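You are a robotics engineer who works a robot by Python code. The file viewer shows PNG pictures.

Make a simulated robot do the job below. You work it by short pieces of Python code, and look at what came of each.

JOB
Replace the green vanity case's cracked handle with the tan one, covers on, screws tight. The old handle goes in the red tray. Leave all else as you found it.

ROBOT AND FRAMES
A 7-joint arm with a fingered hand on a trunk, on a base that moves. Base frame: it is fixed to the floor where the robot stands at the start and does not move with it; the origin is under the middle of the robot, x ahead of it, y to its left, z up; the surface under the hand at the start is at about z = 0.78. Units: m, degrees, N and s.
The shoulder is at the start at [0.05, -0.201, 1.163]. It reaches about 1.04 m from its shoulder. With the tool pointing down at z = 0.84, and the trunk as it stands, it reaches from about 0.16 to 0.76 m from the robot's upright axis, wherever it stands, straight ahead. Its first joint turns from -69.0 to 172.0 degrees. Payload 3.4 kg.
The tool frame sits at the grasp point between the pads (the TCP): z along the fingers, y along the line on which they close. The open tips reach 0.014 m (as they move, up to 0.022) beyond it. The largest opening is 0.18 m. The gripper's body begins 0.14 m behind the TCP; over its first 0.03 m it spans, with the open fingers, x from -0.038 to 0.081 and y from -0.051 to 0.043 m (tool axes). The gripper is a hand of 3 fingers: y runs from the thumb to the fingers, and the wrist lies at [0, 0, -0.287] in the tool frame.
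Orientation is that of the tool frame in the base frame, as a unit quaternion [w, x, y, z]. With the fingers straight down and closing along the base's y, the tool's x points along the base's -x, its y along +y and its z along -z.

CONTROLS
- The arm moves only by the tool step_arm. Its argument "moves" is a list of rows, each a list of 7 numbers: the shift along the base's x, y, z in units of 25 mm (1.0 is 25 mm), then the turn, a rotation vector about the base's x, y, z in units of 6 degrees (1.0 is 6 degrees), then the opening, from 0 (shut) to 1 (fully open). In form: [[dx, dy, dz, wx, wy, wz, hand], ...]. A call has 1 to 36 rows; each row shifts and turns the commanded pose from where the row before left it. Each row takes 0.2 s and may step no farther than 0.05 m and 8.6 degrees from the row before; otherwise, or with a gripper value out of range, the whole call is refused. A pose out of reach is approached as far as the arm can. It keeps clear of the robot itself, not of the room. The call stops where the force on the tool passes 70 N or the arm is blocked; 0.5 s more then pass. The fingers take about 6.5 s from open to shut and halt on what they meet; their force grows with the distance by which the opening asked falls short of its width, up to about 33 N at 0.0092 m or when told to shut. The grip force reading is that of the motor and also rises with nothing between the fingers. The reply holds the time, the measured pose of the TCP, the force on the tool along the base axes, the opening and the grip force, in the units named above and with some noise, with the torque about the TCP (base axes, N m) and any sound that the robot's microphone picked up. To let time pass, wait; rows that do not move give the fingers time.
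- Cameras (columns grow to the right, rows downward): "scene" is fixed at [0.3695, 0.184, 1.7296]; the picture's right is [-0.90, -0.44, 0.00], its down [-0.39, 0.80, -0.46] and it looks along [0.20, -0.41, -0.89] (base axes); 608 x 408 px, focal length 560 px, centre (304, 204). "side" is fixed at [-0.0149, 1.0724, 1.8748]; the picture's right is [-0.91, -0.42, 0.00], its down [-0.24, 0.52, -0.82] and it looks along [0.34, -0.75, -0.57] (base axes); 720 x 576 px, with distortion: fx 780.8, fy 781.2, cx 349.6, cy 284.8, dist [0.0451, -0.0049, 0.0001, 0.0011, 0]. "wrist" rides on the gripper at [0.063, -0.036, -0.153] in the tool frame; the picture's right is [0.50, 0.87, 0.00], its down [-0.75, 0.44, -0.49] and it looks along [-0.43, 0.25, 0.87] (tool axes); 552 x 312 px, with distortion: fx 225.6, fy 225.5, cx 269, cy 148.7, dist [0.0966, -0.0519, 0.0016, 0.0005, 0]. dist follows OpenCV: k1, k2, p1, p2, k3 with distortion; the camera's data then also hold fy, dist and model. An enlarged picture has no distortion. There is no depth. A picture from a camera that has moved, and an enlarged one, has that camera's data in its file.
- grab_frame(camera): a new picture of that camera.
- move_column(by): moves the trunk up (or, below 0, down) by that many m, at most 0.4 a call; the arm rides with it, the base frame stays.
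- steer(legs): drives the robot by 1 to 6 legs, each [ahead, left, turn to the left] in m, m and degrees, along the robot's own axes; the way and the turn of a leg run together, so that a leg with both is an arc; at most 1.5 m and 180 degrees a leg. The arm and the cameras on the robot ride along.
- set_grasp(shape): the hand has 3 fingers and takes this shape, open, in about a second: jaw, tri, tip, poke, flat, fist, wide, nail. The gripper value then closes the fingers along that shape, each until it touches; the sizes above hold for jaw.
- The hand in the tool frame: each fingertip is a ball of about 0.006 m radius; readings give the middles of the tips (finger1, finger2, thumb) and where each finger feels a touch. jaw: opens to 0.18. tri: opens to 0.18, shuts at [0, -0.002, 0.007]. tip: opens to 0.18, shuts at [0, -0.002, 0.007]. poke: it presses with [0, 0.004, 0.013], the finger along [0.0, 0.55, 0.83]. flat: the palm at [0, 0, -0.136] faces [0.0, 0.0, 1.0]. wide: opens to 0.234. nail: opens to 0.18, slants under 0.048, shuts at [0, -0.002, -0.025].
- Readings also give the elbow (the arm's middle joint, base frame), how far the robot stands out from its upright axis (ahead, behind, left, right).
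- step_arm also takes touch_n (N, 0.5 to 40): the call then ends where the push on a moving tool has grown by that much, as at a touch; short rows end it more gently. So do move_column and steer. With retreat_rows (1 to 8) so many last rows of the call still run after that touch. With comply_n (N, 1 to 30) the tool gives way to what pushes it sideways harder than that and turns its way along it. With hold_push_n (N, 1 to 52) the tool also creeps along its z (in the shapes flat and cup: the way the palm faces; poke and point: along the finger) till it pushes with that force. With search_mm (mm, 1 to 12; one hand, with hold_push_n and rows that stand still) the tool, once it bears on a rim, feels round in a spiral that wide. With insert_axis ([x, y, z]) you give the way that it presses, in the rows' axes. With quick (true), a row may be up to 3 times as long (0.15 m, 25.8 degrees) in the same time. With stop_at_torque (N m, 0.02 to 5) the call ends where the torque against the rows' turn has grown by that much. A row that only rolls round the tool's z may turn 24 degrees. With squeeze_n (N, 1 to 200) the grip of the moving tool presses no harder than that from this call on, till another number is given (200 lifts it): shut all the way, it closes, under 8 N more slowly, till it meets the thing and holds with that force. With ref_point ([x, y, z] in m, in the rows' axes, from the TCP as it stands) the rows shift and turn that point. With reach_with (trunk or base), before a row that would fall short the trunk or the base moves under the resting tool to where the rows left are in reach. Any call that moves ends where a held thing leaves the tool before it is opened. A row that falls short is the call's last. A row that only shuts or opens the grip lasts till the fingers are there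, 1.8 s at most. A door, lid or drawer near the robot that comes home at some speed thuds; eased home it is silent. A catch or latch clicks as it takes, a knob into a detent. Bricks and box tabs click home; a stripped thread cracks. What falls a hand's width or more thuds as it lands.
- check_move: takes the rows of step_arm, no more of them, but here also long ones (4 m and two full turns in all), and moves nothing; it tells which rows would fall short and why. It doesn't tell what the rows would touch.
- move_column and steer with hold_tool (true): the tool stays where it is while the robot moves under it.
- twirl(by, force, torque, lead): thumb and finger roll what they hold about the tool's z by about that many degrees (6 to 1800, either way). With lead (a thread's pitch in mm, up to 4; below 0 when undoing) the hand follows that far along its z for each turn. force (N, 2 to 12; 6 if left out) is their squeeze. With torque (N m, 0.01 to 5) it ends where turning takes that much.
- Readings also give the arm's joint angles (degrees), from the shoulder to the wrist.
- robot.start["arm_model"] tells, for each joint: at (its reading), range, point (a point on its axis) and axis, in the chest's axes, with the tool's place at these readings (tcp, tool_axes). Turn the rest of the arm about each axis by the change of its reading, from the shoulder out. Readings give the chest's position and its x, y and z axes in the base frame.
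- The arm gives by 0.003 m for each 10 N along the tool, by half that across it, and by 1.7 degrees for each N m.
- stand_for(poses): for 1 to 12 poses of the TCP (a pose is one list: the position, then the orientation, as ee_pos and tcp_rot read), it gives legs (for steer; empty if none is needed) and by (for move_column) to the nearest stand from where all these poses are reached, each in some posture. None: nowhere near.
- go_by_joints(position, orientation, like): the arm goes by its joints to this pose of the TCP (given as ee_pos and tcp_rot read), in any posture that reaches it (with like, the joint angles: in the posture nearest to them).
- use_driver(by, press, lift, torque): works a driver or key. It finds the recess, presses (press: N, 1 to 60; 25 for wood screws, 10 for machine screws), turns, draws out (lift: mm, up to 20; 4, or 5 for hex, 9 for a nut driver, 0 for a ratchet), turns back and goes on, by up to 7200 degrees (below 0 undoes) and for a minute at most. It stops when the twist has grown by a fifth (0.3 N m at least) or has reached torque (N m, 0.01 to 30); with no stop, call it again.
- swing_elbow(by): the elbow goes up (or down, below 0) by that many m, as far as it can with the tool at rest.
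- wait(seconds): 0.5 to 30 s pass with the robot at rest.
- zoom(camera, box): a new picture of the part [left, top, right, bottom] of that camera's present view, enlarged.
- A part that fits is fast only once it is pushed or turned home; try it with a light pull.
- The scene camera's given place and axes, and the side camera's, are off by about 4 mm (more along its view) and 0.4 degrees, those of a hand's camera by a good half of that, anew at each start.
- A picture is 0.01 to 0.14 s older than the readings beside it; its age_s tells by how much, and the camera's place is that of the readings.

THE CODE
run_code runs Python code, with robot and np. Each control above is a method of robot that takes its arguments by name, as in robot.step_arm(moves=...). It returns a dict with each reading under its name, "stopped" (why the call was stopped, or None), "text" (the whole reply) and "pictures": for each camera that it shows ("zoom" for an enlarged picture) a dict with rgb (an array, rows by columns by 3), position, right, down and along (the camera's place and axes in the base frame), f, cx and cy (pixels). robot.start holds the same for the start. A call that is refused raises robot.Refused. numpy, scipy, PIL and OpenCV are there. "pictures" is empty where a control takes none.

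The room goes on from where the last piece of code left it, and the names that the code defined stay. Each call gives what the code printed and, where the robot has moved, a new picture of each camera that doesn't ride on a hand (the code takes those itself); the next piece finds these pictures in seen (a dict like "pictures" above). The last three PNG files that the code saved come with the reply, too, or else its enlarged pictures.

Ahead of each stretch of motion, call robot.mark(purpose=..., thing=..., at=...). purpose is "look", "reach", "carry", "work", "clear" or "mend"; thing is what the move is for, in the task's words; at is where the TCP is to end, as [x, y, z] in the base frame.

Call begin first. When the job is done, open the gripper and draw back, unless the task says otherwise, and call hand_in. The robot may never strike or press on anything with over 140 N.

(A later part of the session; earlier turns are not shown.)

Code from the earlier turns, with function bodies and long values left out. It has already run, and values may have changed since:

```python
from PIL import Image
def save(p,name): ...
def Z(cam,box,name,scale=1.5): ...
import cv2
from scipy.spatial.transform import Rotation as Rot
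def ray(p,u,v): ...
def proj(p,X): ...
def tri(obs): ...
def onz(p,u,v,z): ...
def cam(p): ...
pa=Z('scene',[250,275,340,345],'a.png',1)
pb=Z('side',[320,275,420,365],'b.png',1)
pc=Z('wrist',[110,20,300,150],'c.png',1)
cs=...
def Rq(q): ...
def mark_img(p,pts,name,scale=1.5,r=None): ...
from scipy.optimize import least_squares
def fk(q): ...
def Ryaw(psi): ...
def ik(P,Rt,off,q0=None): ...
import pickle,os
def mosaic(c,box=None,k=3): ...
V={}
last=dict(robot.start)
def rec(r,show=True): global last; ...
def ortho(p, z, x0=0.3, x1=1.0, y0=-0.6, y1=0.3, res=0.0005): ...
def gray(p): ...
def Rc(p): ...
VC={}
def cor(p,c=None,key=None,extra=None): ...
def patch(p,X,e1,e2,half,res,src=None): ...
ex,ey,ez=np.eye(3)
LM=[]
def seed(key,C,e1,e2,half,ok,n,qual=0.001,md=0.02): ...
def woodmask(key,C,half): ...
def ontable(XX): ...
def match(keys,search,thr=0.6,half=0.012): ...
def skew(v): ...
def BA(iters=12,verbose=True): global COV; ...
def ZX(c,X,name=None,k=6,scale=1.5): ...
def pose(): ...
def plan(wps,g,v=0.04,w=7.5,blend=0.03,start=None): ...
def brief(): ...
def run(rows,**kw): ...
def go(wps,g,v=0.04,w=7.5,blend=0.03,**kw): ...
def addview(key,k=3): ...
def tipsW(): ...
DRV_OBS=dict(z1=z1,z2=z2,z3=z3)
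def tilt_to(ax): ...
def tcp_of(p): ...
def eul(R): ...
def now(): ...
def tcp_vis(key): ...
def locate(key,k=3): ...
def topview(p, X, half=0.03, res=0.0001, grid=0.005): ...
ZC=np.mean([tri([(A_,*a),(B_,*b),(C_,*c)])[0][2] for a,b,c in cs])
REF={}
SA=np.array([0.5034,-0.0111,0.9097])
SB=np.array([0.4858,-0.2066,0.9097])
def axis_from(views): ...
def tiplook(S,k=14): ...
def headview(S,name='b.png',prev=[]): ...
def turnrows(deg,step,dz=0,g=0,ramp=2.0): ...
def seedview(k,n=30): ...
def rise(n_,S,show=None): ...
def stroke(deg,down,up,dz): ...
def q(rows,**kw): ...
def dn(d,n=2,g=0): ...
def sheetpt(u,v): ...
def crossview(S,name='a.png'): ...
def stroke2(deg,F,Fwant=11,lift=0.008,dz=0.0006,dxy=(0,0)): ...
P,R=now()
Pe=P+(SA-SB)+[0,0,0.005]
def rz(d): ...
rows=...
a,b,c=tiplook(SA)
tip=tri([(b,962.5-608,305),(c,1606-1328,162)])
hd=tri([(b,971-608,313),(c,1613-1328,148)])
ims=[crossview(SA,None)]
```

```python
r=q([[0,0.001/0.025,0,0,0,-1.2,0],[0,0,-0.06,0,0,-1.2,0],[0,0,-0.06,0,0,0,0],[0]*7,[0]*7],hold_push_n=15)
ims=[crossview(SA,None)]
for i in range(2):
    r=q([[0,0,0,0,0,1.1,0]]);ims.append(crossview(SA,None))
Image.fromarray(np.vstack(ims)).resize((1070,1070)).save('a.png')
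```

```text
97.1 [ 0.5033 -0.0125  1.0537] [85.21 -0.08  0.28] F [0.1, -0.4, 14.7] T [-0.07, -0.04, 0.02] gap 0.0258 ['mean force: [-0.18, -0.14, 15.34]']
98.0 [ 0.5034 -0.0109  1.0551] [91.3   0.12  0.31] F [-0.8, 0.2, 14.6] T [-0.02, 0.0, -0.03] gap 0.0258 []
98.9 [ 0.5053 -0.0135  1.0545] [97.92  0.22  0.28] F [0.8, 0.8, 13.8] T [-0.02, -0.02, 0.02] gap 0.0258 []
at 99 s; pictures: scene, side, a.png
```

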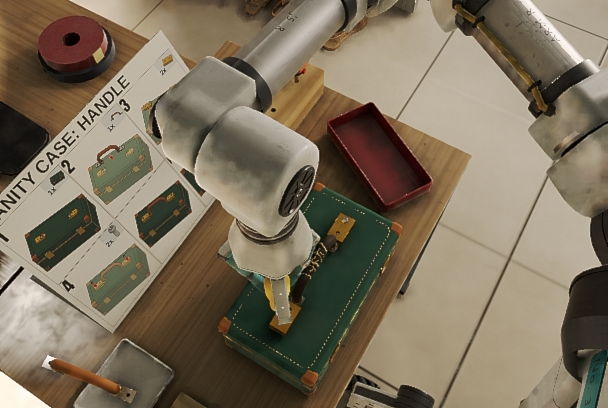

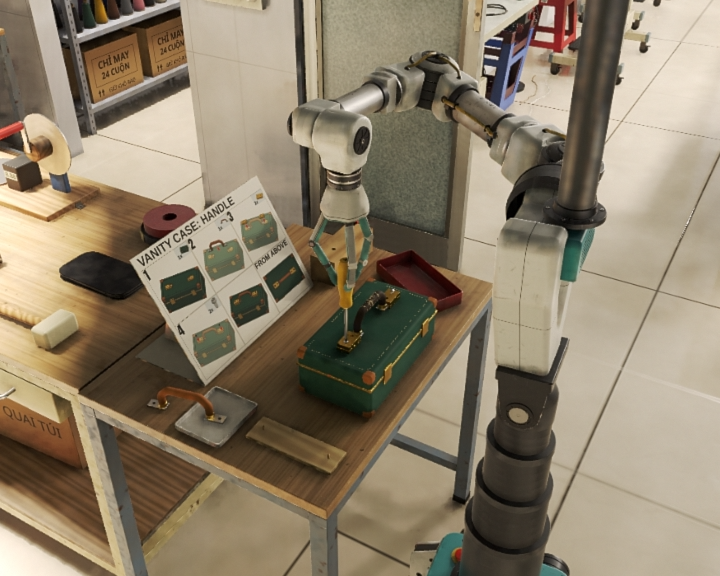

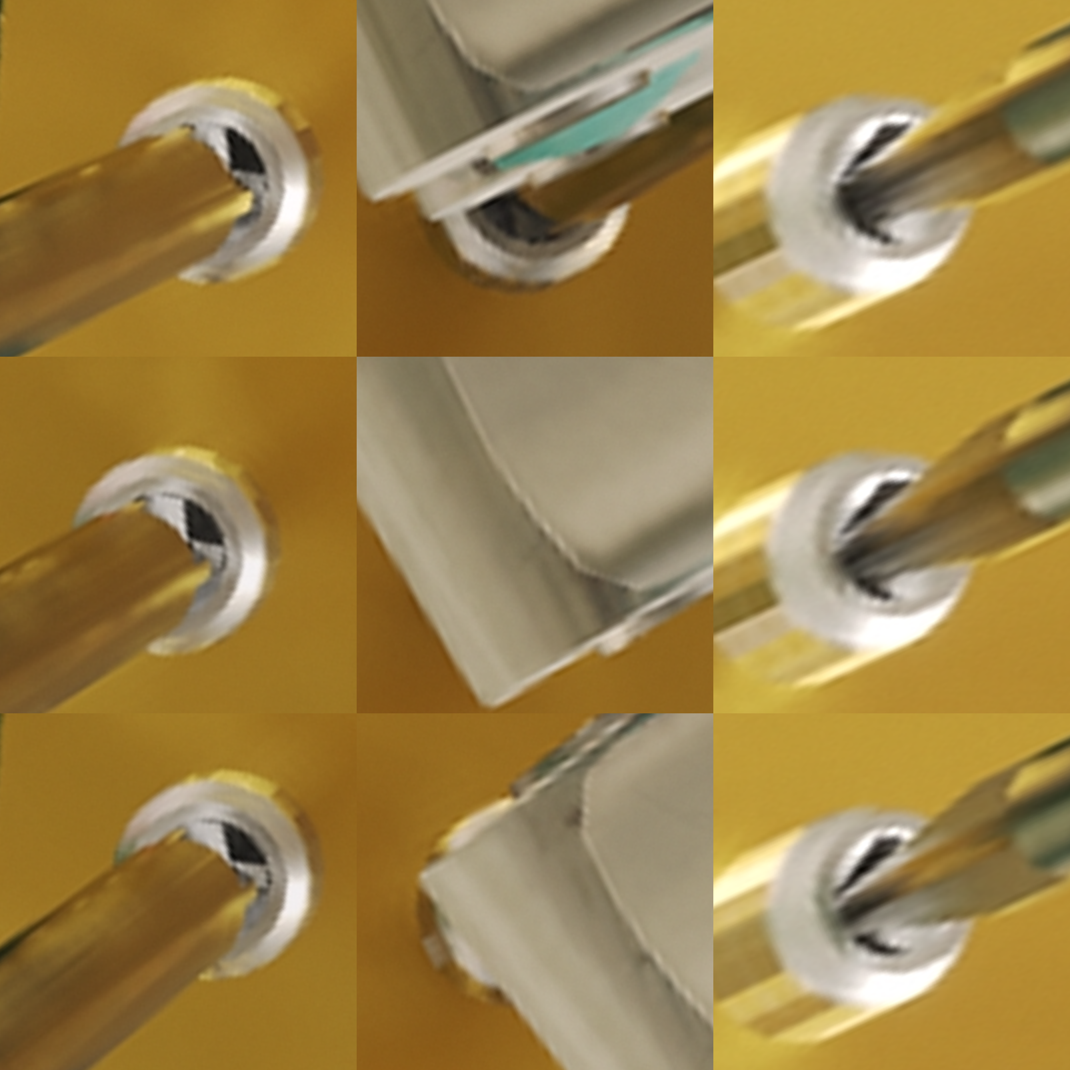

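```python
def aimview(S):
    global AIM
    zs=[cor(ZX(c,S,k=14,scale=1)) for c in ('wrist','scene','side')];AIM=(S.copy(),zs);ims=[]
    for z in zs:
        im=topview(z,S,0.01,0.00005,0.002);ims.append(im)
    Image.fromarray(np.hstack(ims)).save('a.png')
def aimoff(tips,heads):
    # pixel picks in a.png (None to skip a view); returns tip - head
    S,zs=AIM;A=[];b=[]
    for z,t,h_ in zip(zs,tips,heads):
        if t is None: continue
        d=np.array([-(t[1]-h_[1]),-(t[0]-h_[0])])*0.00005;v=S-z['position'];k=v[:2]/-v[2]
        A+=[[1,0,k[0]],[0,1,k[1]]];b+=list(d)
    x=np.linalg.lstsq(np.array(A),np.array(b),rcond=None)[0];print('tip-head mm',(x*1000).round(1),'res',((np.array(A)@x-b)*1000).round(1));return x
r=q(turnrows(215,23.8,0.0012,ramp=3));print(rise('A',SA),last['joint angles'])
r=q(dn(-0.009,3)+turnrows(-277,23.8));h=rise('A',SA);print(h);aimview(SA+[0,0,h[0]])
```

```text
102.0 [ 0.5023 -0.0123  1.054 ] [-46.92  -0.3   -0.02] F [0.6, -0.8, 14.6] T [0.0, 0.02, -0.05] gap 0.0257 []
(0.00030000000000000003, 0.0, 0.93) [93.0, 35.8, -78.9, 118.2, -83.6, 100.0, -139.8]
105.9 [ 0.5031 -0.0138  1.0587] [36.26  0.14  0.34] F [-0.2, -0.7, -1.0] T [-0.01, 0.0, -0.01] gap 0.0257 []
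(0.00030000000000000003, 0.0, 0.94)
at 106 s; pictures: scene, side, a.png
```

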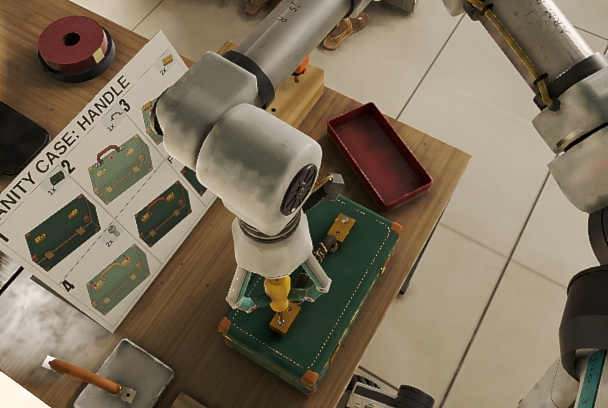

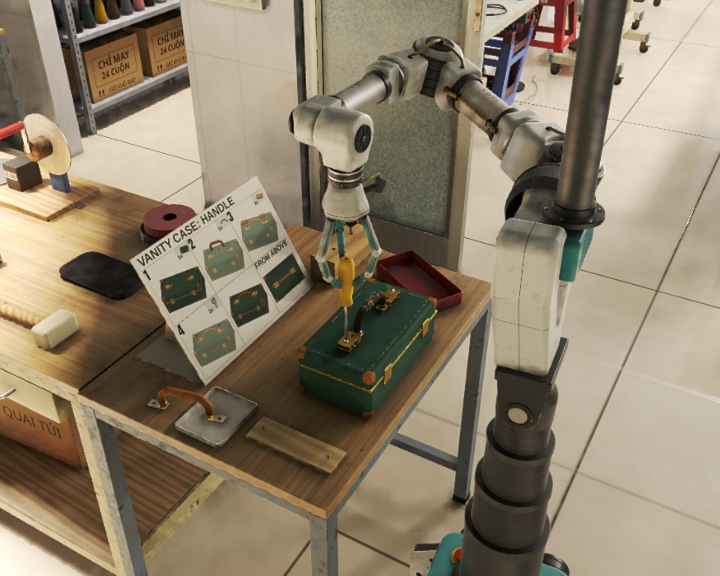

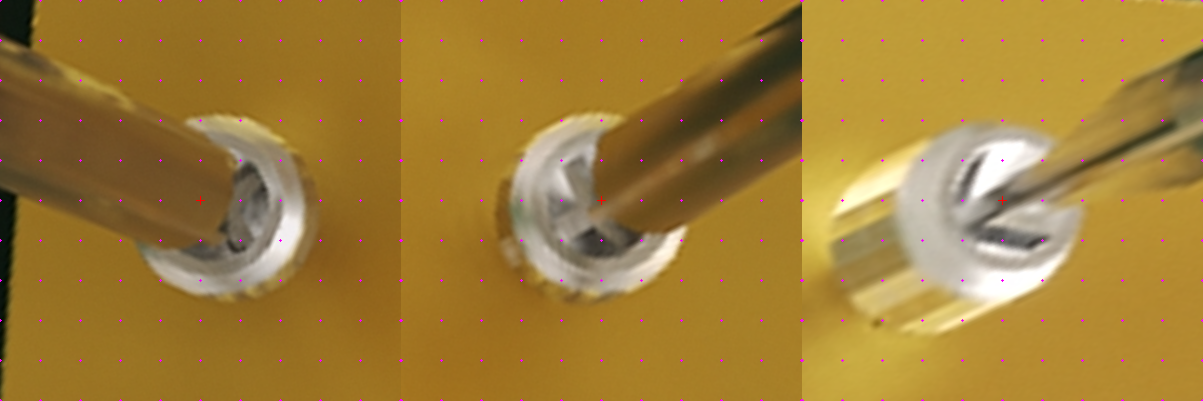

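```python
def fullstroke(n_,S,down,sgn=1,dxy=(0,0),back=True,deg=277):
    rows=dn(down,3)
    if np.hypot(*dxy)>0: rows=[[dxy[0]/0.025,dxy[1]/0.025,0,0,0,0,0]]+rows
    r=q(rows+turnrows(sgn*deg,23.8,sgn*0.0006,ramp=3));F=last['contact_force'][2];h=rise(n_,S);print('   rise',h)
    if back and not r['stopped']:
        up=0.005+0.0003*F;q(dn(-up,3)+turnrows(-sgn*deg,23.8));h=rise(n_,S);print('   rise',h)
    aimview(S+[0,0,h[0]]);return h
h=fullstroke('A',SA,0.008);os.replace('a.png','b.png')
if h[0]>0.0007: h=fullstroke('A',SA,0.0083)
```

```text
110.0 [ 0.5023 -0.0124  1.0554] [-46.99  -0.43   0.14] F [-0.8, -0.3, 11.2] T [0.02, 0.01, -0.02] gap 0.0257 []
   rise (0.0009000000000000001, 0.0, 0.96)
114.0 [ 0.5037 -0.0122  1.0579] [36.11  0.22  0.3 ] F [-0.4, -0.3, -1.6] T [0.0, 0.0, 0.02] gap 0.0258 []
   rise (0.0009000000000000001, 0.0, 0.94)
118.1 [ 0.5029 -0.0135  1.056 ] [-47.28  -0.13   0.21] F [0.6, 0.1, 13.6] T [0.04, 0.01, 0.01] gap 0.0258 []
   rise (0.0014, -0.0001, 0.94)
122.0 [ 0.5038 -0.0137  1.0585] [36.23  0.08  0.3 ] F [-0.1, 0.2, -1.0] T [0.02, 0.06, 0.0] gap 0.0254 []
   rise (0.0015, 0.0, 0.94)
at 122 s; pictures: scene, side, b.png, a.png
```

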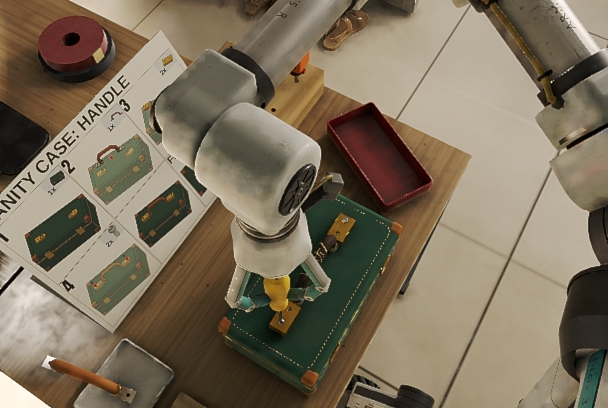

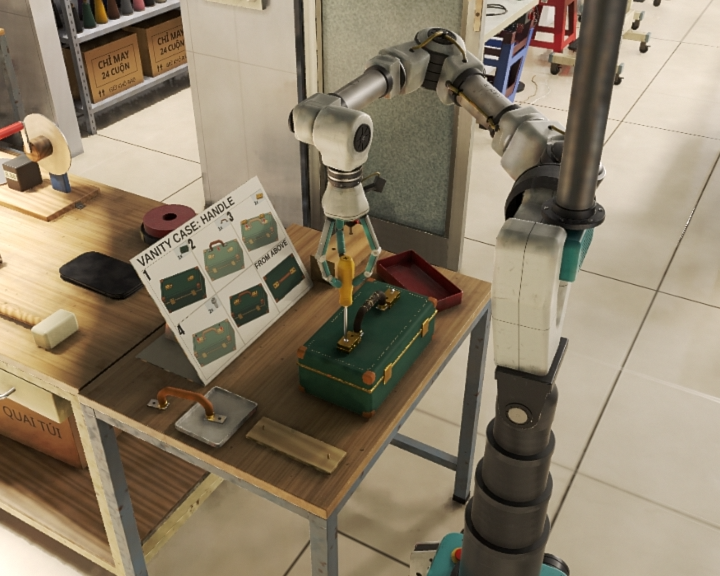

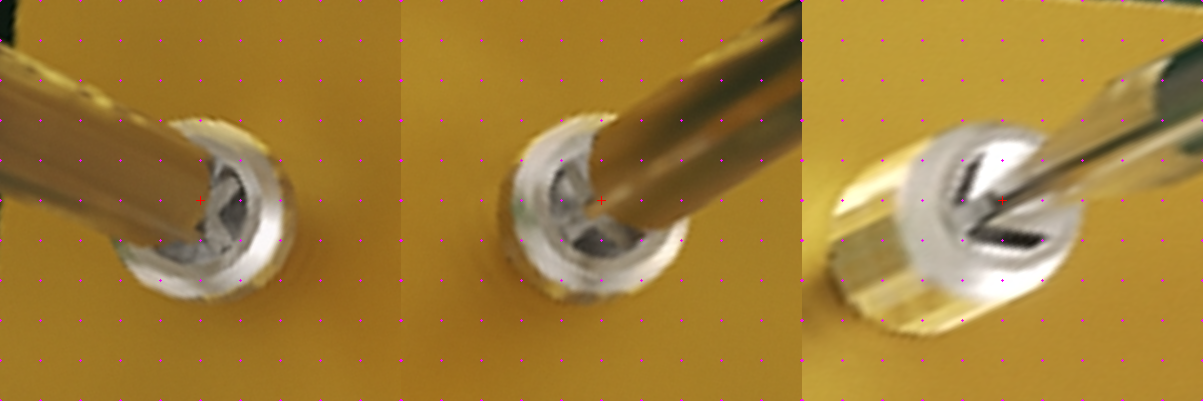

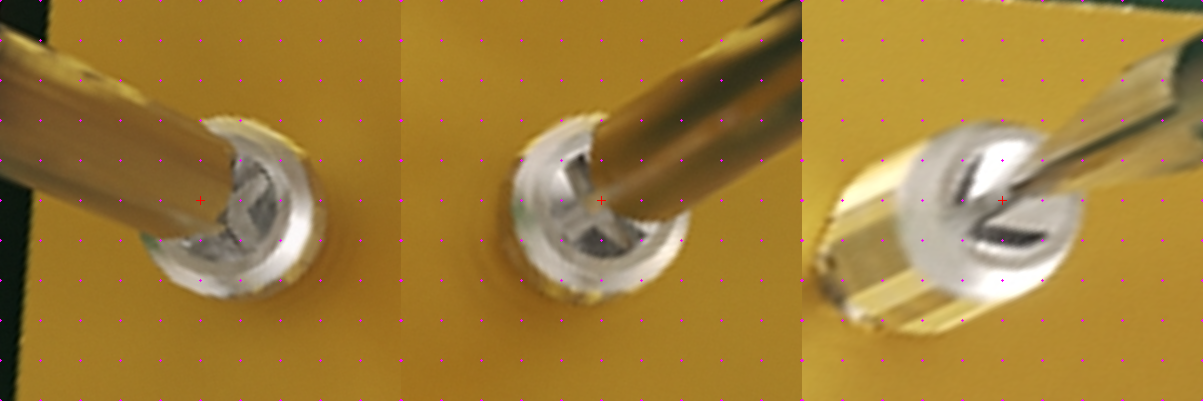

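```python
h=fullstroke('A',SA,0.0083);os.replace('a.png','b.png')
if h[0]>0.0019:
    h=fullstroke('A',SA,0.008);os.replace('a.png','c.png')
    if h[0]>0.0025: h=fullstroke('A',SA,0.008,back=False,deg=295)
```

```text
126.1 [ 0.5038 -0.0123  1.0569] [-47.06  -0.38   0.22] F [0.7, -0.8, 11.6] T [0.03, 0.03, -0.04] gap 0.0258 []
   rise (0.002, 0.0, 0.94)
130.0 [ 0.5013 -0.0125  1.0602] [36.35  0.08  0.36] F [-0.3, -0.1, -1.4] T [-0.02, -0.01, 0.0] gap 0.0257 []
   rise (0.0021000000000000003, 0.0, 0.95)
134.1 [ 0.5021 -0.0127  1.0573] [-47.17  -0.47   0.41] F [0.5, 0.3, 14.2] T [-0.06, 0.0, -0.01] gap 0.0262 []
   rise (0.0025, 0.0, 0.93)
138.2 [ 0.5028 -0.0125  1.0607] [36.23  0.01  0.28] F [-0.1, -0.5, -0.5] T [-0.03, 0.04, 0.0] gap 0.0256 []
   rise (0.0027, 0.0, 0.94)
142.5 [ 0.5028 -0.0133  1.0583] [-29.17  -0.25   0.41] F [0.3, -0.5, 11.1] T [0.03, -0.01, -0.05] gap 0.0257 []
   rise (0.003, -0.00030000000000000003, 0.95)
at 142 s; pictures: scene, side, b.png, c.png, a.png
```

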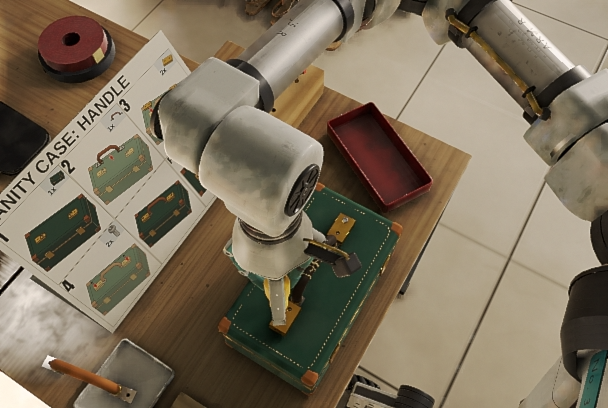

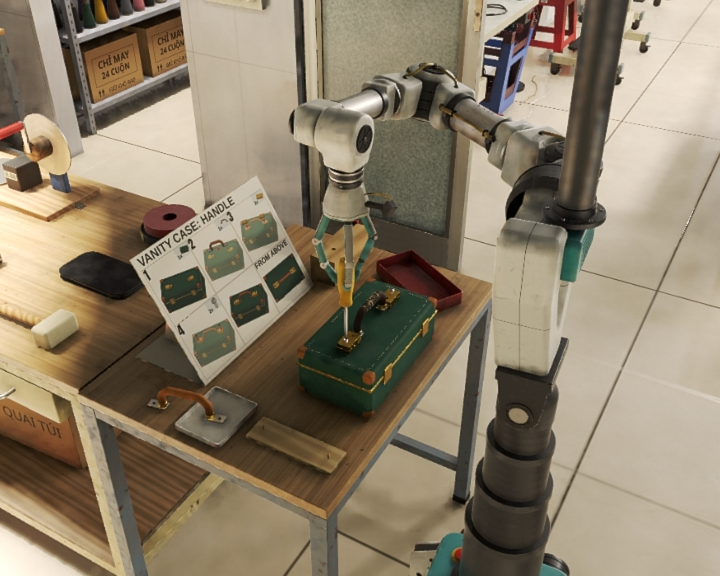

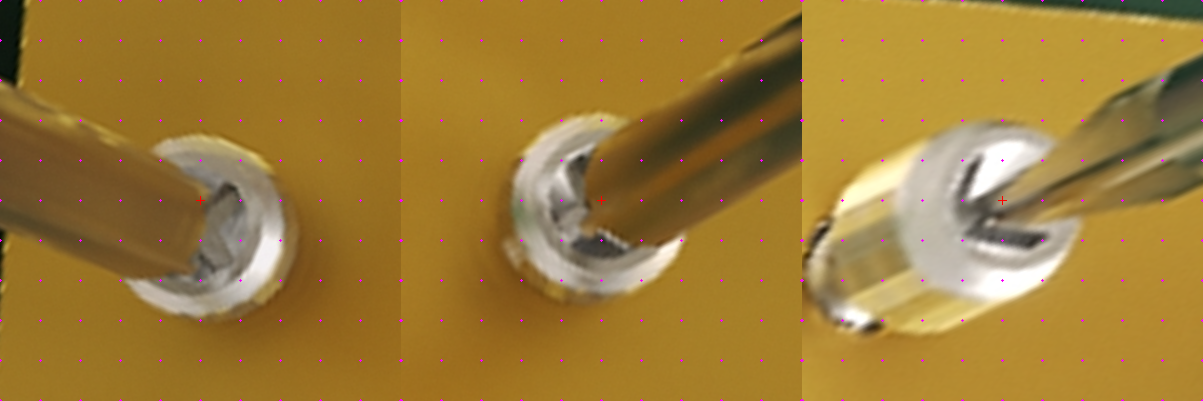

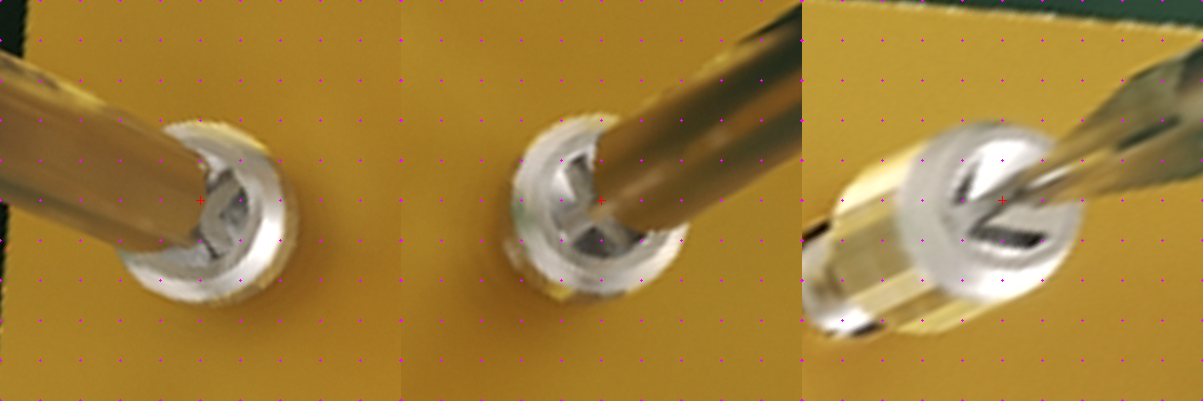

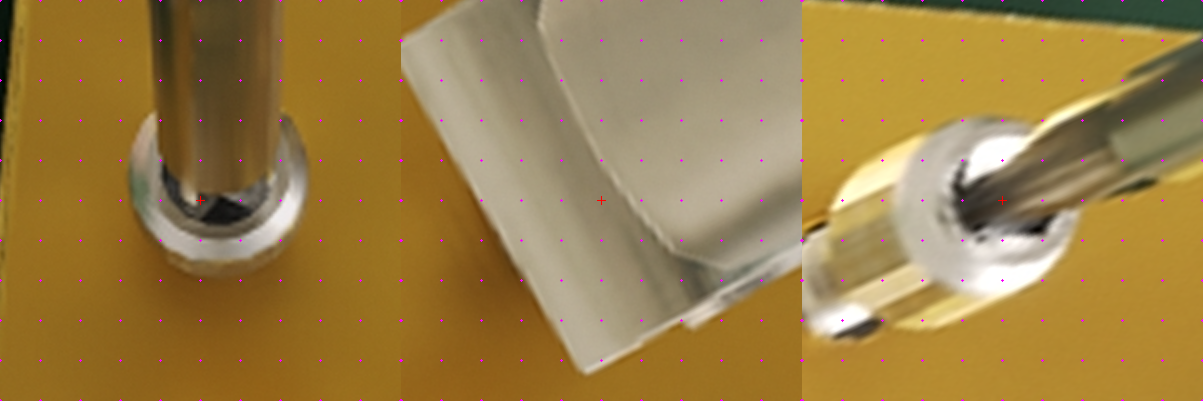

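```python
r=q(dn(-0.008,3)+turnrows(-187,23.8));h=rise('A',SA);print(h);aimview(SA+[0,0,h[0]]);os.replace('a.png','b.png')
h=fullstroke('A',SA,0.0075,back=False,deg=180)
```

```text
145.6 [ 0.5031 -0.0135  1.061 ] [144.45   0.42   0.06] F [0.1, 1.3, -0.6] T [0.02, -0.01, -0.02] gap 0.0256 []
(0.0033, 0.0, 0.95)
148.9 [ 0.5046 -0.0121  1.0567] [-35.98  -0.18   0.03] F [0.8, -0.7, 8.9] T [0.01, 0.02, -0.03] gap 0.0256 []
   rise (0.0032, -0.0002, 0.95)
at 149 s; pictures: scene, side, b.png, a.png
```

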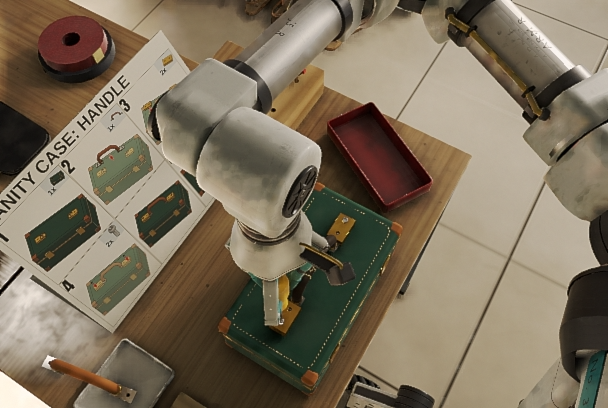

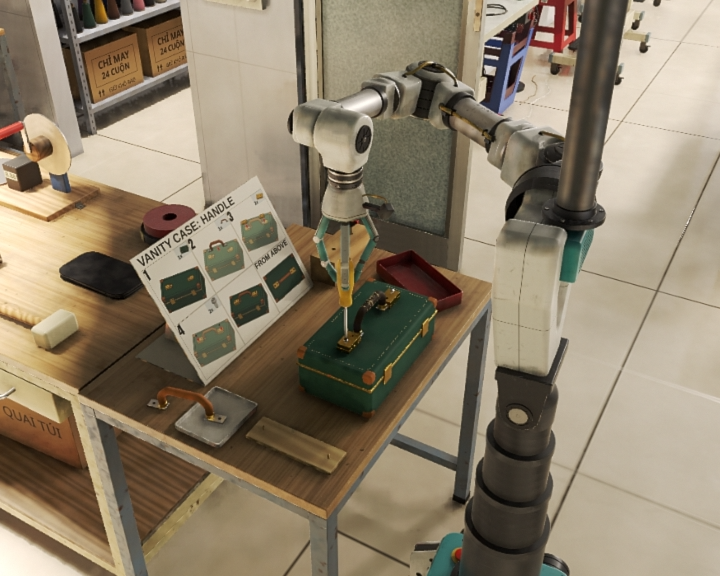

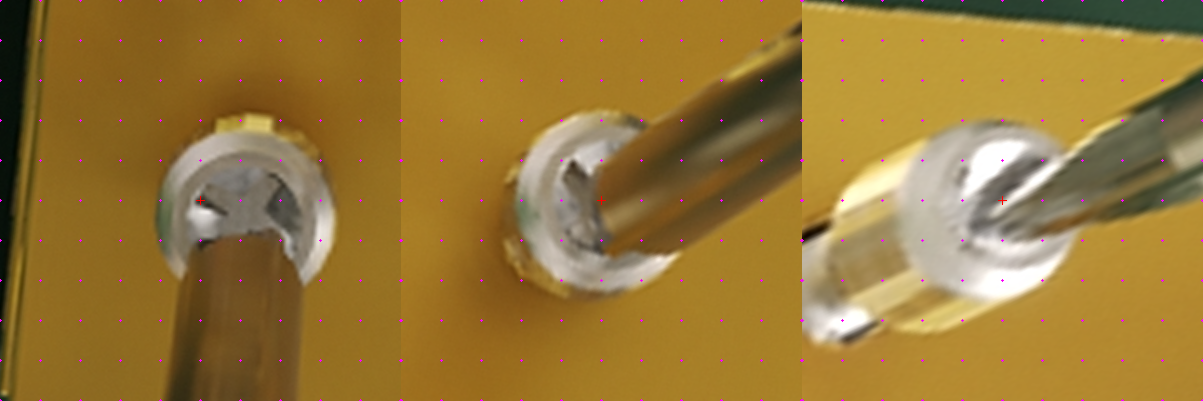

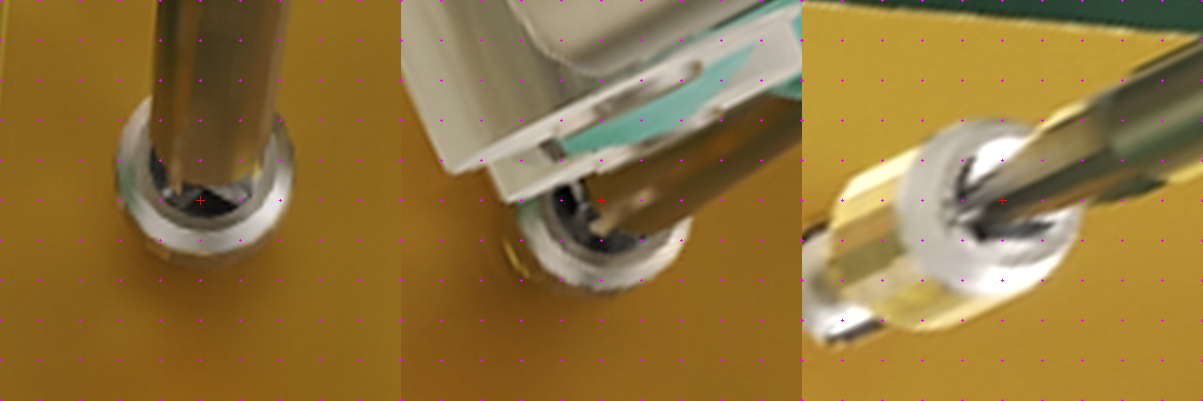

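```python
a_,b_=cor(DRV_OBS['z1']),cor(DRV_OBS['z2']);HOLE=tri([(a_,607/1.3,635/1.3),(b_,541.5,722)])[0];print(HOLE)
robot.mark(purpose='carry',thing='yellow screwdriver back to its block',at=[0.7175,-0.3935,0.935])
P,R=now();Pe=HOLE+[0.0003,-0.0005,0.155]
rows=dn(-0.014,2)+plan([(P+[0.01,-0.005,0.045],Ryaw(300)),((P+Pe)/2*[1,1,0]+[0,0,1.09],Ryaw(190)),(Pe+[0,0,0.055],Ryaw(86)),(Pe,Ryaw(84.5))],0,v=0.04,w=18,blend=0.03,start=(P+[0,0,0.012],R))
print(len(rows),robot.check_move(moves=rows)['text'])
r=q(rows,quick=True);print(last['joint angles'])
a,b,c=tiplook(HOLE)
```

```text
[ 0.7174 -0.3935  0.8481]
19 every row is in reach
fingertips at the last pose, as now bent (base frame): [[0.708, -0.408, 0.996], [0.71, -0.38, 0.996], [0.733, -0.397, 0.996]]
153.4 [ 0.7167 -0.3942  1.0015] [84.74  0.13 -0.08] F [0.4, 0.1, -1.2] T [-0.03, -0.01, -0.02] gap 0.0256 []
[100.5, 61.7, -98.1, 72.0, -86.4, 91.1, 15.5]
[(408, 608, 3), (579, 720, 3), (315, 552, 3)]
at 153 s; pictures: scene, side, a.png
```

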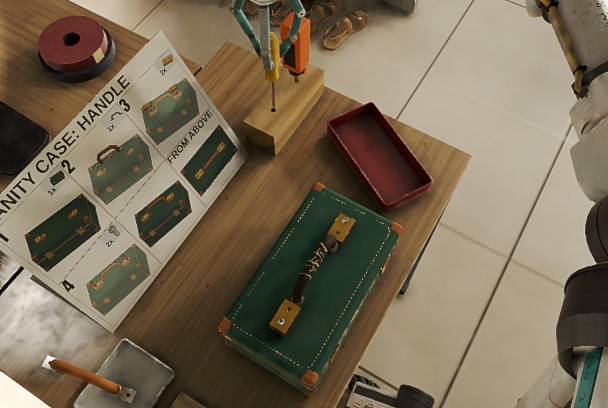

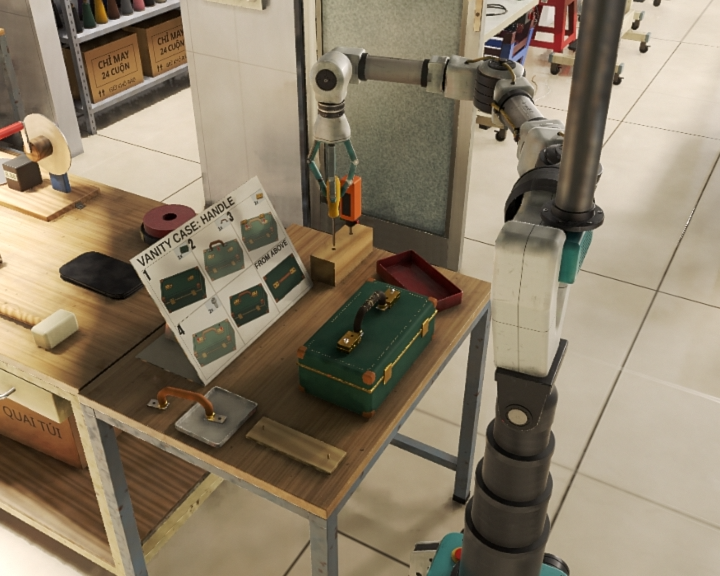

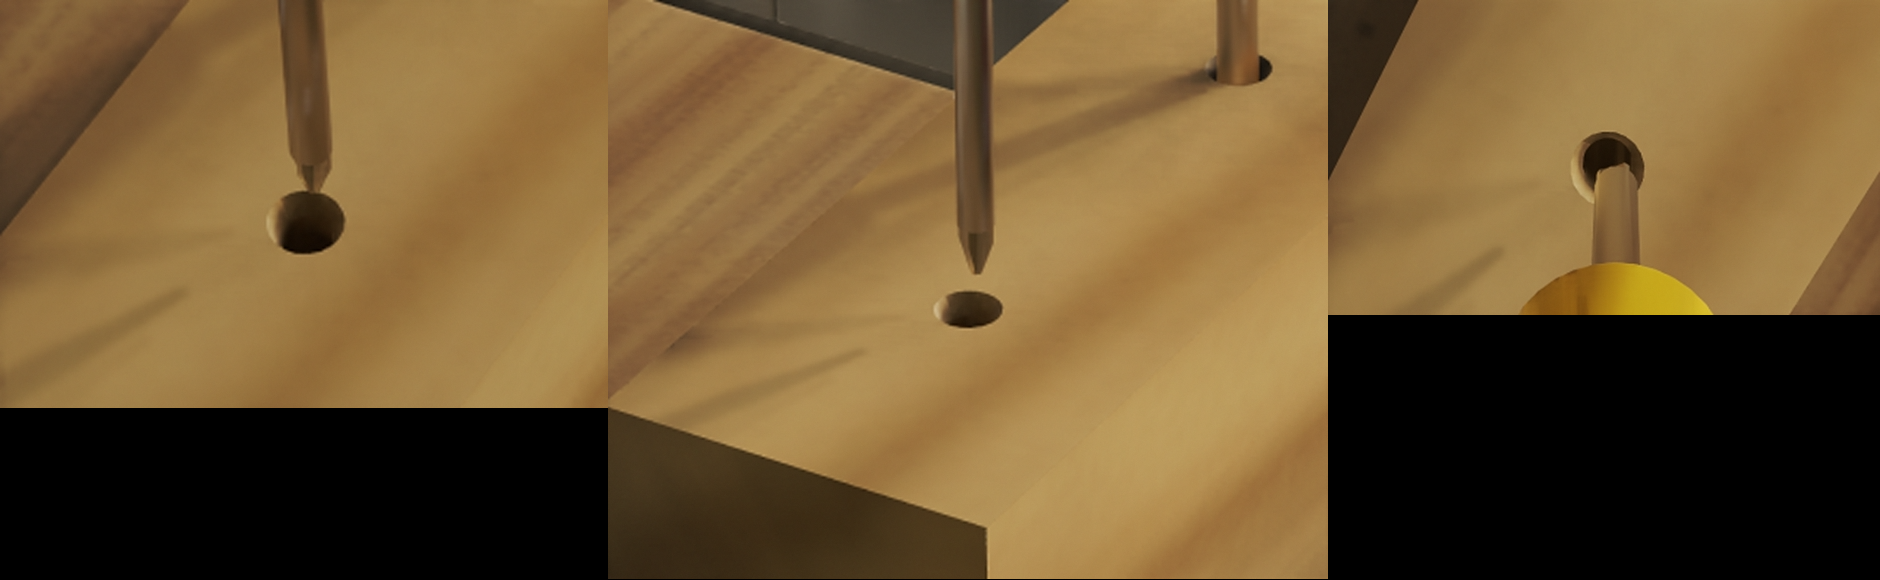

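```python
tip=tri([(a,314,196),(b,977-608,274)])[0];ho=tri([(a,306,222),(b,968-608,309)])[0];d=ho-tip;print(d)
r=q([[d[0]/0.025,d[1]/0.025,-0.1,0,0,0,0],[0,0,-0.3,0,0,0,0]]+dn(0.068,6),touch_n=4)
P,R=now()
if P[2]<0.94:
    robot.mark(purpose='clear',thing='yellow screwdriver',at=[0.7175,-0.3935,1.02])
    r=q([[0]*6+[0.255]])
    U=(SB-SA)/np.linalg.norm(SB-SA);YAW=np.degrees(np.arctan2(-U[1],-U[0]))-90;print(U,YAW)
    GB=SB-0.0061*U;GB[2]=ZC+0.0045
    P,R=now()
    robot.mark(purpose='reach',thing='right cover',at=[float(x) for x in GB])
    rows=plan([([P[0],P[1],1.03],R),(GB+[0.01,-0.01,0.095],Ryaw(120+YAW)),(GB+[0,0,0.018],None)],0.255,v=0.04,blend=0.035,start=(P,R))
    r=q(rows+[[0]*6+[0.255]])
    P,R=locate('w9');save(V['w9'],'a.png')
```

```text
[ 0.0017 -0.0002 -0.007 ]
157.2 [ 0.7197 -0.3964  0.9316] [84.72  0.12 -0.1 ] F [-1.2, 1.2, 1.1] T [0.04, -0.02, 0.0] gap 0.0253 ["stopped in row 8: the force on the tool changed by as much as was asked; the commanded pose now lies on the row's line, as far along as the tool got"]
158.3 [ 0.7197 -0.3967  0.9314] [84.72  0.14 -0.14] F [-0.5, 0.5, 0.4] T [0.02, 0.01, 0.01] gap 0.0464 ['mean force: [0.22, 0.37, 0.73]']
[-0.0897 -0.996   0.    ] -5.144218145681833
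161.5 [ 0.4856 -0.1999  0.9302] [114.63  -0.12  -0.01] F [0.3, 0.4, -0.4] T [0.0, -0.02, -0.01] gap 0.0454 []
w9 n 22 med px 0.06 vis [ 0.486  -0.1978  0.9304] [114.71  -0.05   0.03] corr [-5.2  1.6  0.7 -1.3  0.7 -0.9]
at 162 s; pictures: scene, side, a.png
```

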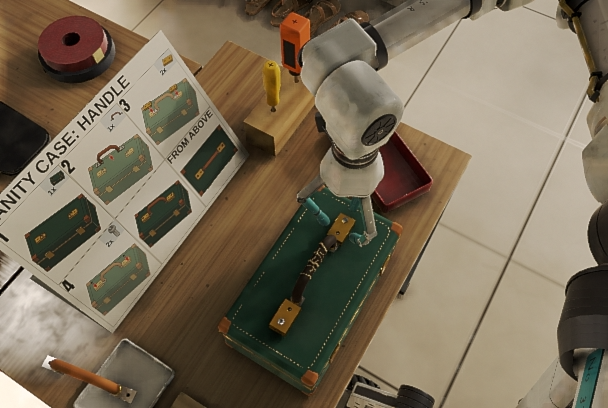

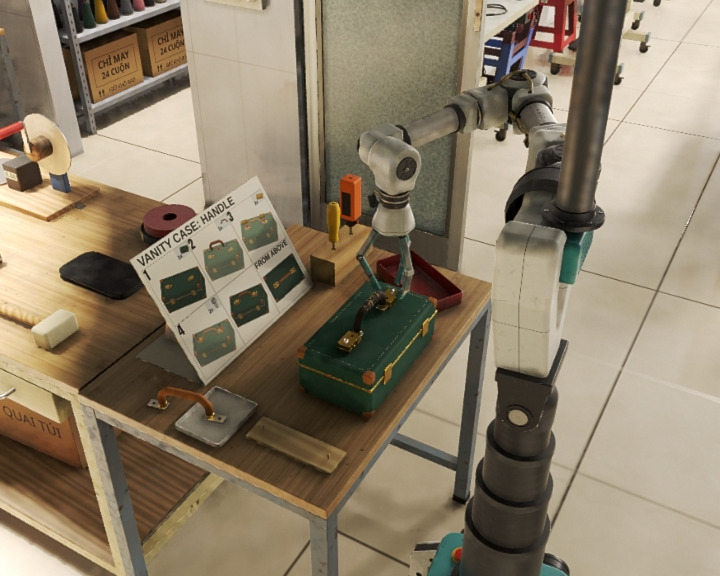

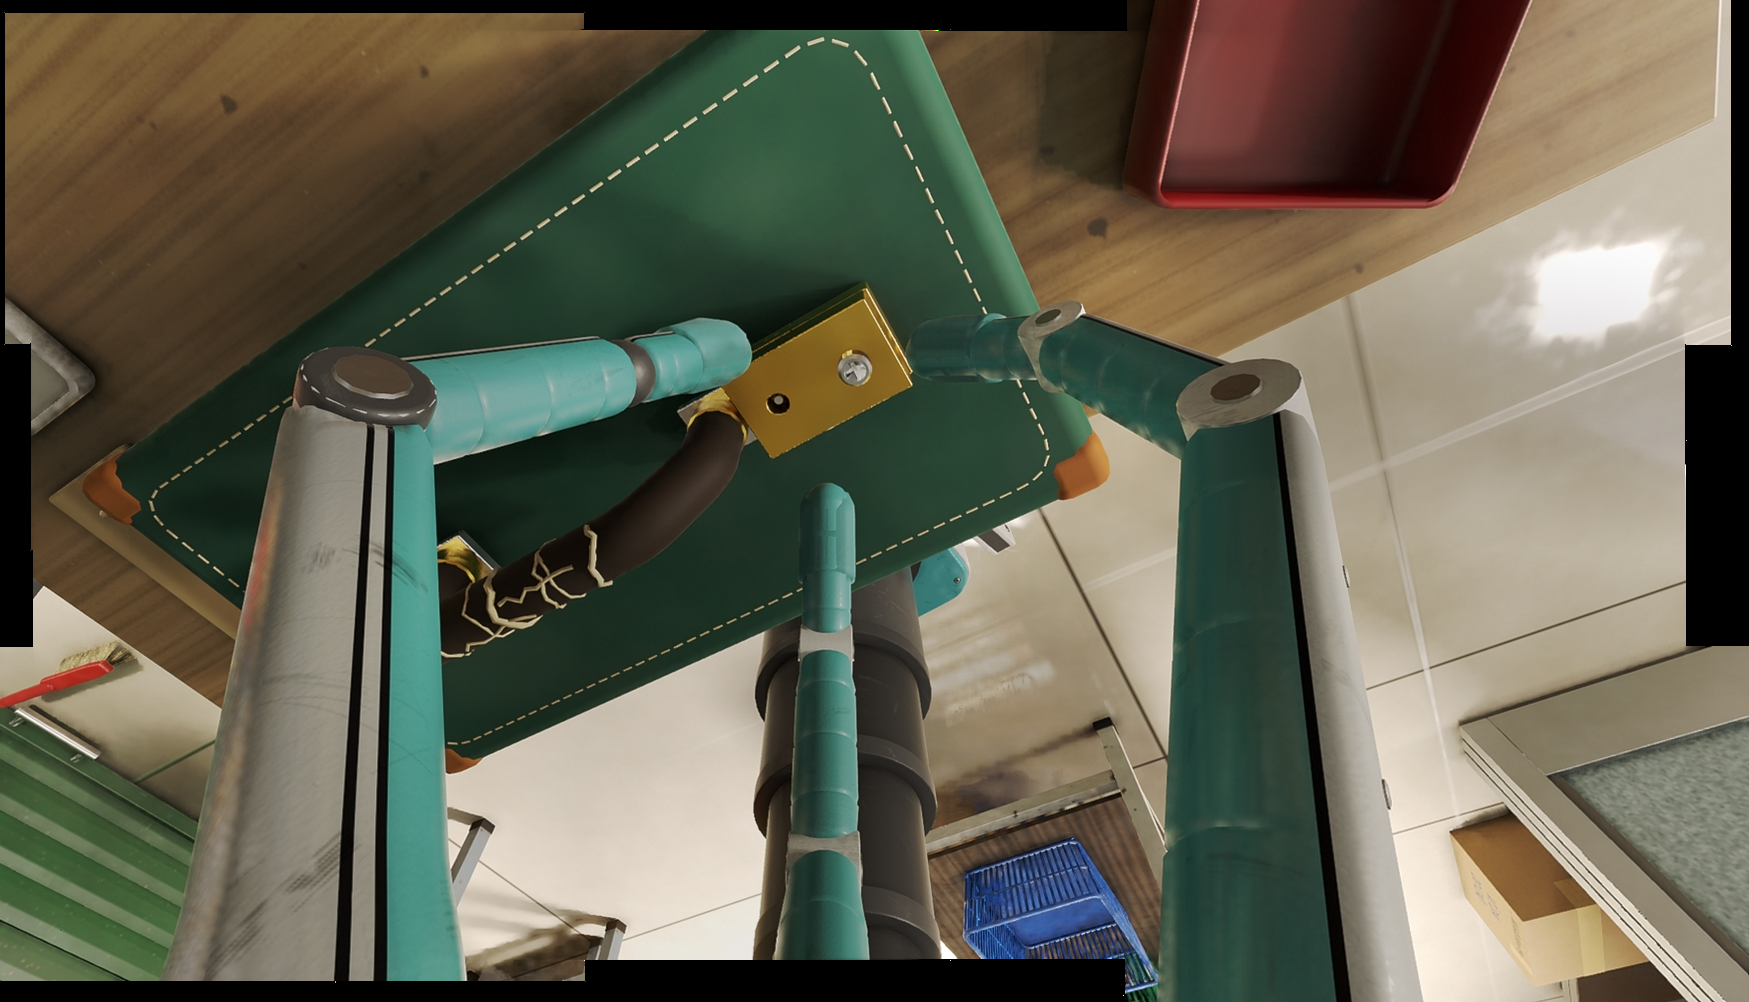

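```python
ZL=ZC-0.016;CC=(SA+SB)/2;CC[2]=ZL;Wd=np.cross(ez,U)  # Wd ~ +x
n0=len(LM)
def onstitch(XX):
    a=abs((XX-CC)@U);b=abs((XX-CC)@Wd);return (a<0.137)&(b<0.072)&((a>0.122)|(b>0.055))
seed('sc2',CC,ex,ey,0.16,onstitch,50,0.05,0.018)
for L in LM[n0:]: L['half']=0.006;L['lid']=True;L['free']=True
print(len(LM)-n0)
LMall=LM;LM=LMall[n0:];print(match(list(V),0.002,0.8));LM=LMall
SIGV=np.r_[[0.0009]*3,[np.radians(0.07)]*3];BA(8)
def locate(key,k=3,keep=False):
    global LM
    V[key]=mosaic('wrist',k=k);V[key]['read']=last;gray(V[key]);VC[key]=np.zeros(6);LMall=LM;x=np.zeros(6)
    try:
        for stage in (0,1):
            LM=[L for L in LMall if stage or not L.get('lid')];match([key],0.002 if stage else 0.005,0.72)
            Ls=[L for L in LM if key in L['obs'] and len(L['obs'])>3];XX=np.array([L['X'] for L in Ls]);uv=np.array([L['obs'][key] for L in Ls])
            def res(x):
                p=cor(V[key],extra=x*SIGV);c=(XX-p['position'])@Rc(p)
                return np.r_[((c[:,:2]/c[:,2:]*p['f']+[p['cx'],p['cy']]-uv)/0.15).ravel(),x*0.5]
            r=least_squares(res,x,loss='soft_l1');r=least_squares(res,r.x,loss='cauchy',f_scale=1.5);x=r.x;VC[key]=x*SIGV
    finally: LM=LMall
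    P,R=tcp_vis(key);print(key,'n',len(Ls),'med px',(np.median(abs(r.fun[:-6]))*0.15).round(2),'vis',P,eul(R),'corr',r.x.round(1));return P,R
A_,B_,C_=cor(pa,'scene'),cor(pb,'side'),cor(pc,'wrist','w0')
SA0,SB0=SA.copy(),SB.copy()
SA=tri([(A_,223,273),(B_,205,423),(C_,434,267)])[0]+[0.0002,0,0];SB=tri([(B_,502,103),(C_,112,57)])[0]+[0.0006,-0.0001,0.0004];ZC=np.mean([tri([(A_,*a),(B_,*b),(C_,*c)])[0][2] for a,b,c in cs]);print(SA,SB,ZC,np.mean([L['X'][2] for L in LM if L.get('lid')]))
def circ(c,r,z,n=24): return np.array([[c[0]+r*np.cos(t),c[1]+r*np.sin(t),z] for t in np.linspace(0,2*np.pi,n+1)])
def rect(a,b,z): return np.array([[a,b,z],[-a,b,z],[-a,-b,z],[a,-b,z],[a,b,z]])
COVER=[rect(0.014,0.023,0),circ((0,-0.012),0.0033,0),circ((0,0.012),0.0033,0)]   # +y = screw end, origin top centre
def wire(p,items,name=None,col=(255,0,255)):
    im=p['rgb'].copy()
    for model,X,Rm in items:
        for pl in model:
            uv=np.array([proj(p,X+Rm@x) for x in pl]);cv2.polylines(im,[np.round(uv*16).astype(np.int32)],False,col,1,cv2.LINE_AA,4)
    if name: Image.fromarray(im).save(name)
    return im
U=(SB-SA)*[1,1,0];U/=np.linalg.norm(U);YAW=np.degrees(np.arctan2(-U[1],-U[0]))-90;Wd=np.cross(ez,U)
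HOME=dict(A=((SA+0.012*U)*[1,1,0]+[0,0,ZC],rz(YAW)),B=((SB-0.012*U)*[1,1,0]+[0,0,ZC],rz(YAW+180)));print(YAW,np.linalg.norm(SB-SA))
z=ZX('wrist',HOME['B'][0],k=5,scale=2);wire(cor(z,key='w9'),[(COVER,*HOME['B'])],'a.png')
Image.fromarray(np.hstack([wire(cor(REF[n_,'scene']),[(COVER,*HOME[n_])]) for n_ in 'AB'])).save('b.png')
P,R=tcp_vis('w9');print(P,eul(R))
```

```text
36
{'w0': 30, 'sc0': 20, 'sd0': 34, 'w1': 13, 'w2': 13, 'sc1': 34, 'w3': 18, 'sc2': 0, 'w4': 9, 'w5': 8, 'w6': 25, 'w7': 14, 'w8': 14, 'w9': 23}
wrist [ 1.72  1.05  1.51 -0.1   0.06 -0.25] +- [0.37 0.85 1.46 0.02 0.04 0.07]
scene [-1.06 -2.47  0.34  0.28  0.11  0.01] +- [0.65 0.84 1.87 0.02 0.04 0.07]
side [ 0.28 -0.87  1.94  0.12 -0.4  -0.09] +- [1.85 1.41 2.57 0.01 0.06 0.04]
w0 129 med 0.08 bad 0 [-0.65 -0.7   0.06  0.03 -0.06 -0.03]
sc0 171 med 0.06 bad 0 
sd0 166 med 0.1 bad 0 
w1 118 med 0.07 bad 0 [-0.42  0.53  0.49  0.05 -0.03 -0.01]
w2 133 med 0.07 bad 0 [ 0.15 -0.21  0.29 -0.11 -0.01  0.03]
sc1 105 med 0.06 bad 0 
w3 153 med 0.07 bad 2 [ 0.68  0.15 -0.26  0.02  0.04 -0.01]
sc2 208 med 0.06 bad 1 
w4 123 med 0.06 bad 3 [ 0.29 -0.75 -0.26  0.03  0.09 -0.03]
w5 114 med 0.06 bad 1 [-0.16 -0.21  1.12  0.02 -0.01  0.03]
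w6 90 med 0.09 bad 0 [ 0.38  0.45  0.31  0.02 -0.02 -0.05]
w7 94 med 0.08 bad 0 [ 0.76  0.54 -0.53  0.02  0.01 -0.01]
w8 95 med 0.07 bad 0 [-0.08  0.17 -1.16 -0.01 -0.07  0.13]
w9 46 med 0.08 bad 0 [-0.61  0.25  0.09 -0.08  0.07 -0.06]
table z 0.7789 +- 0.0017
[ 0.5034 -0.0125  0.9097] [ 0.4861 -0.2077  0.9099] 0.9059337964558751 0.8891852756849702
-5.0677055639175705 0.19606316476226265
[ 0.4855 -0.1993  0.9303] [114.71  -0.04   0.01]
at 162 s; pictures: a.png, b.png
```

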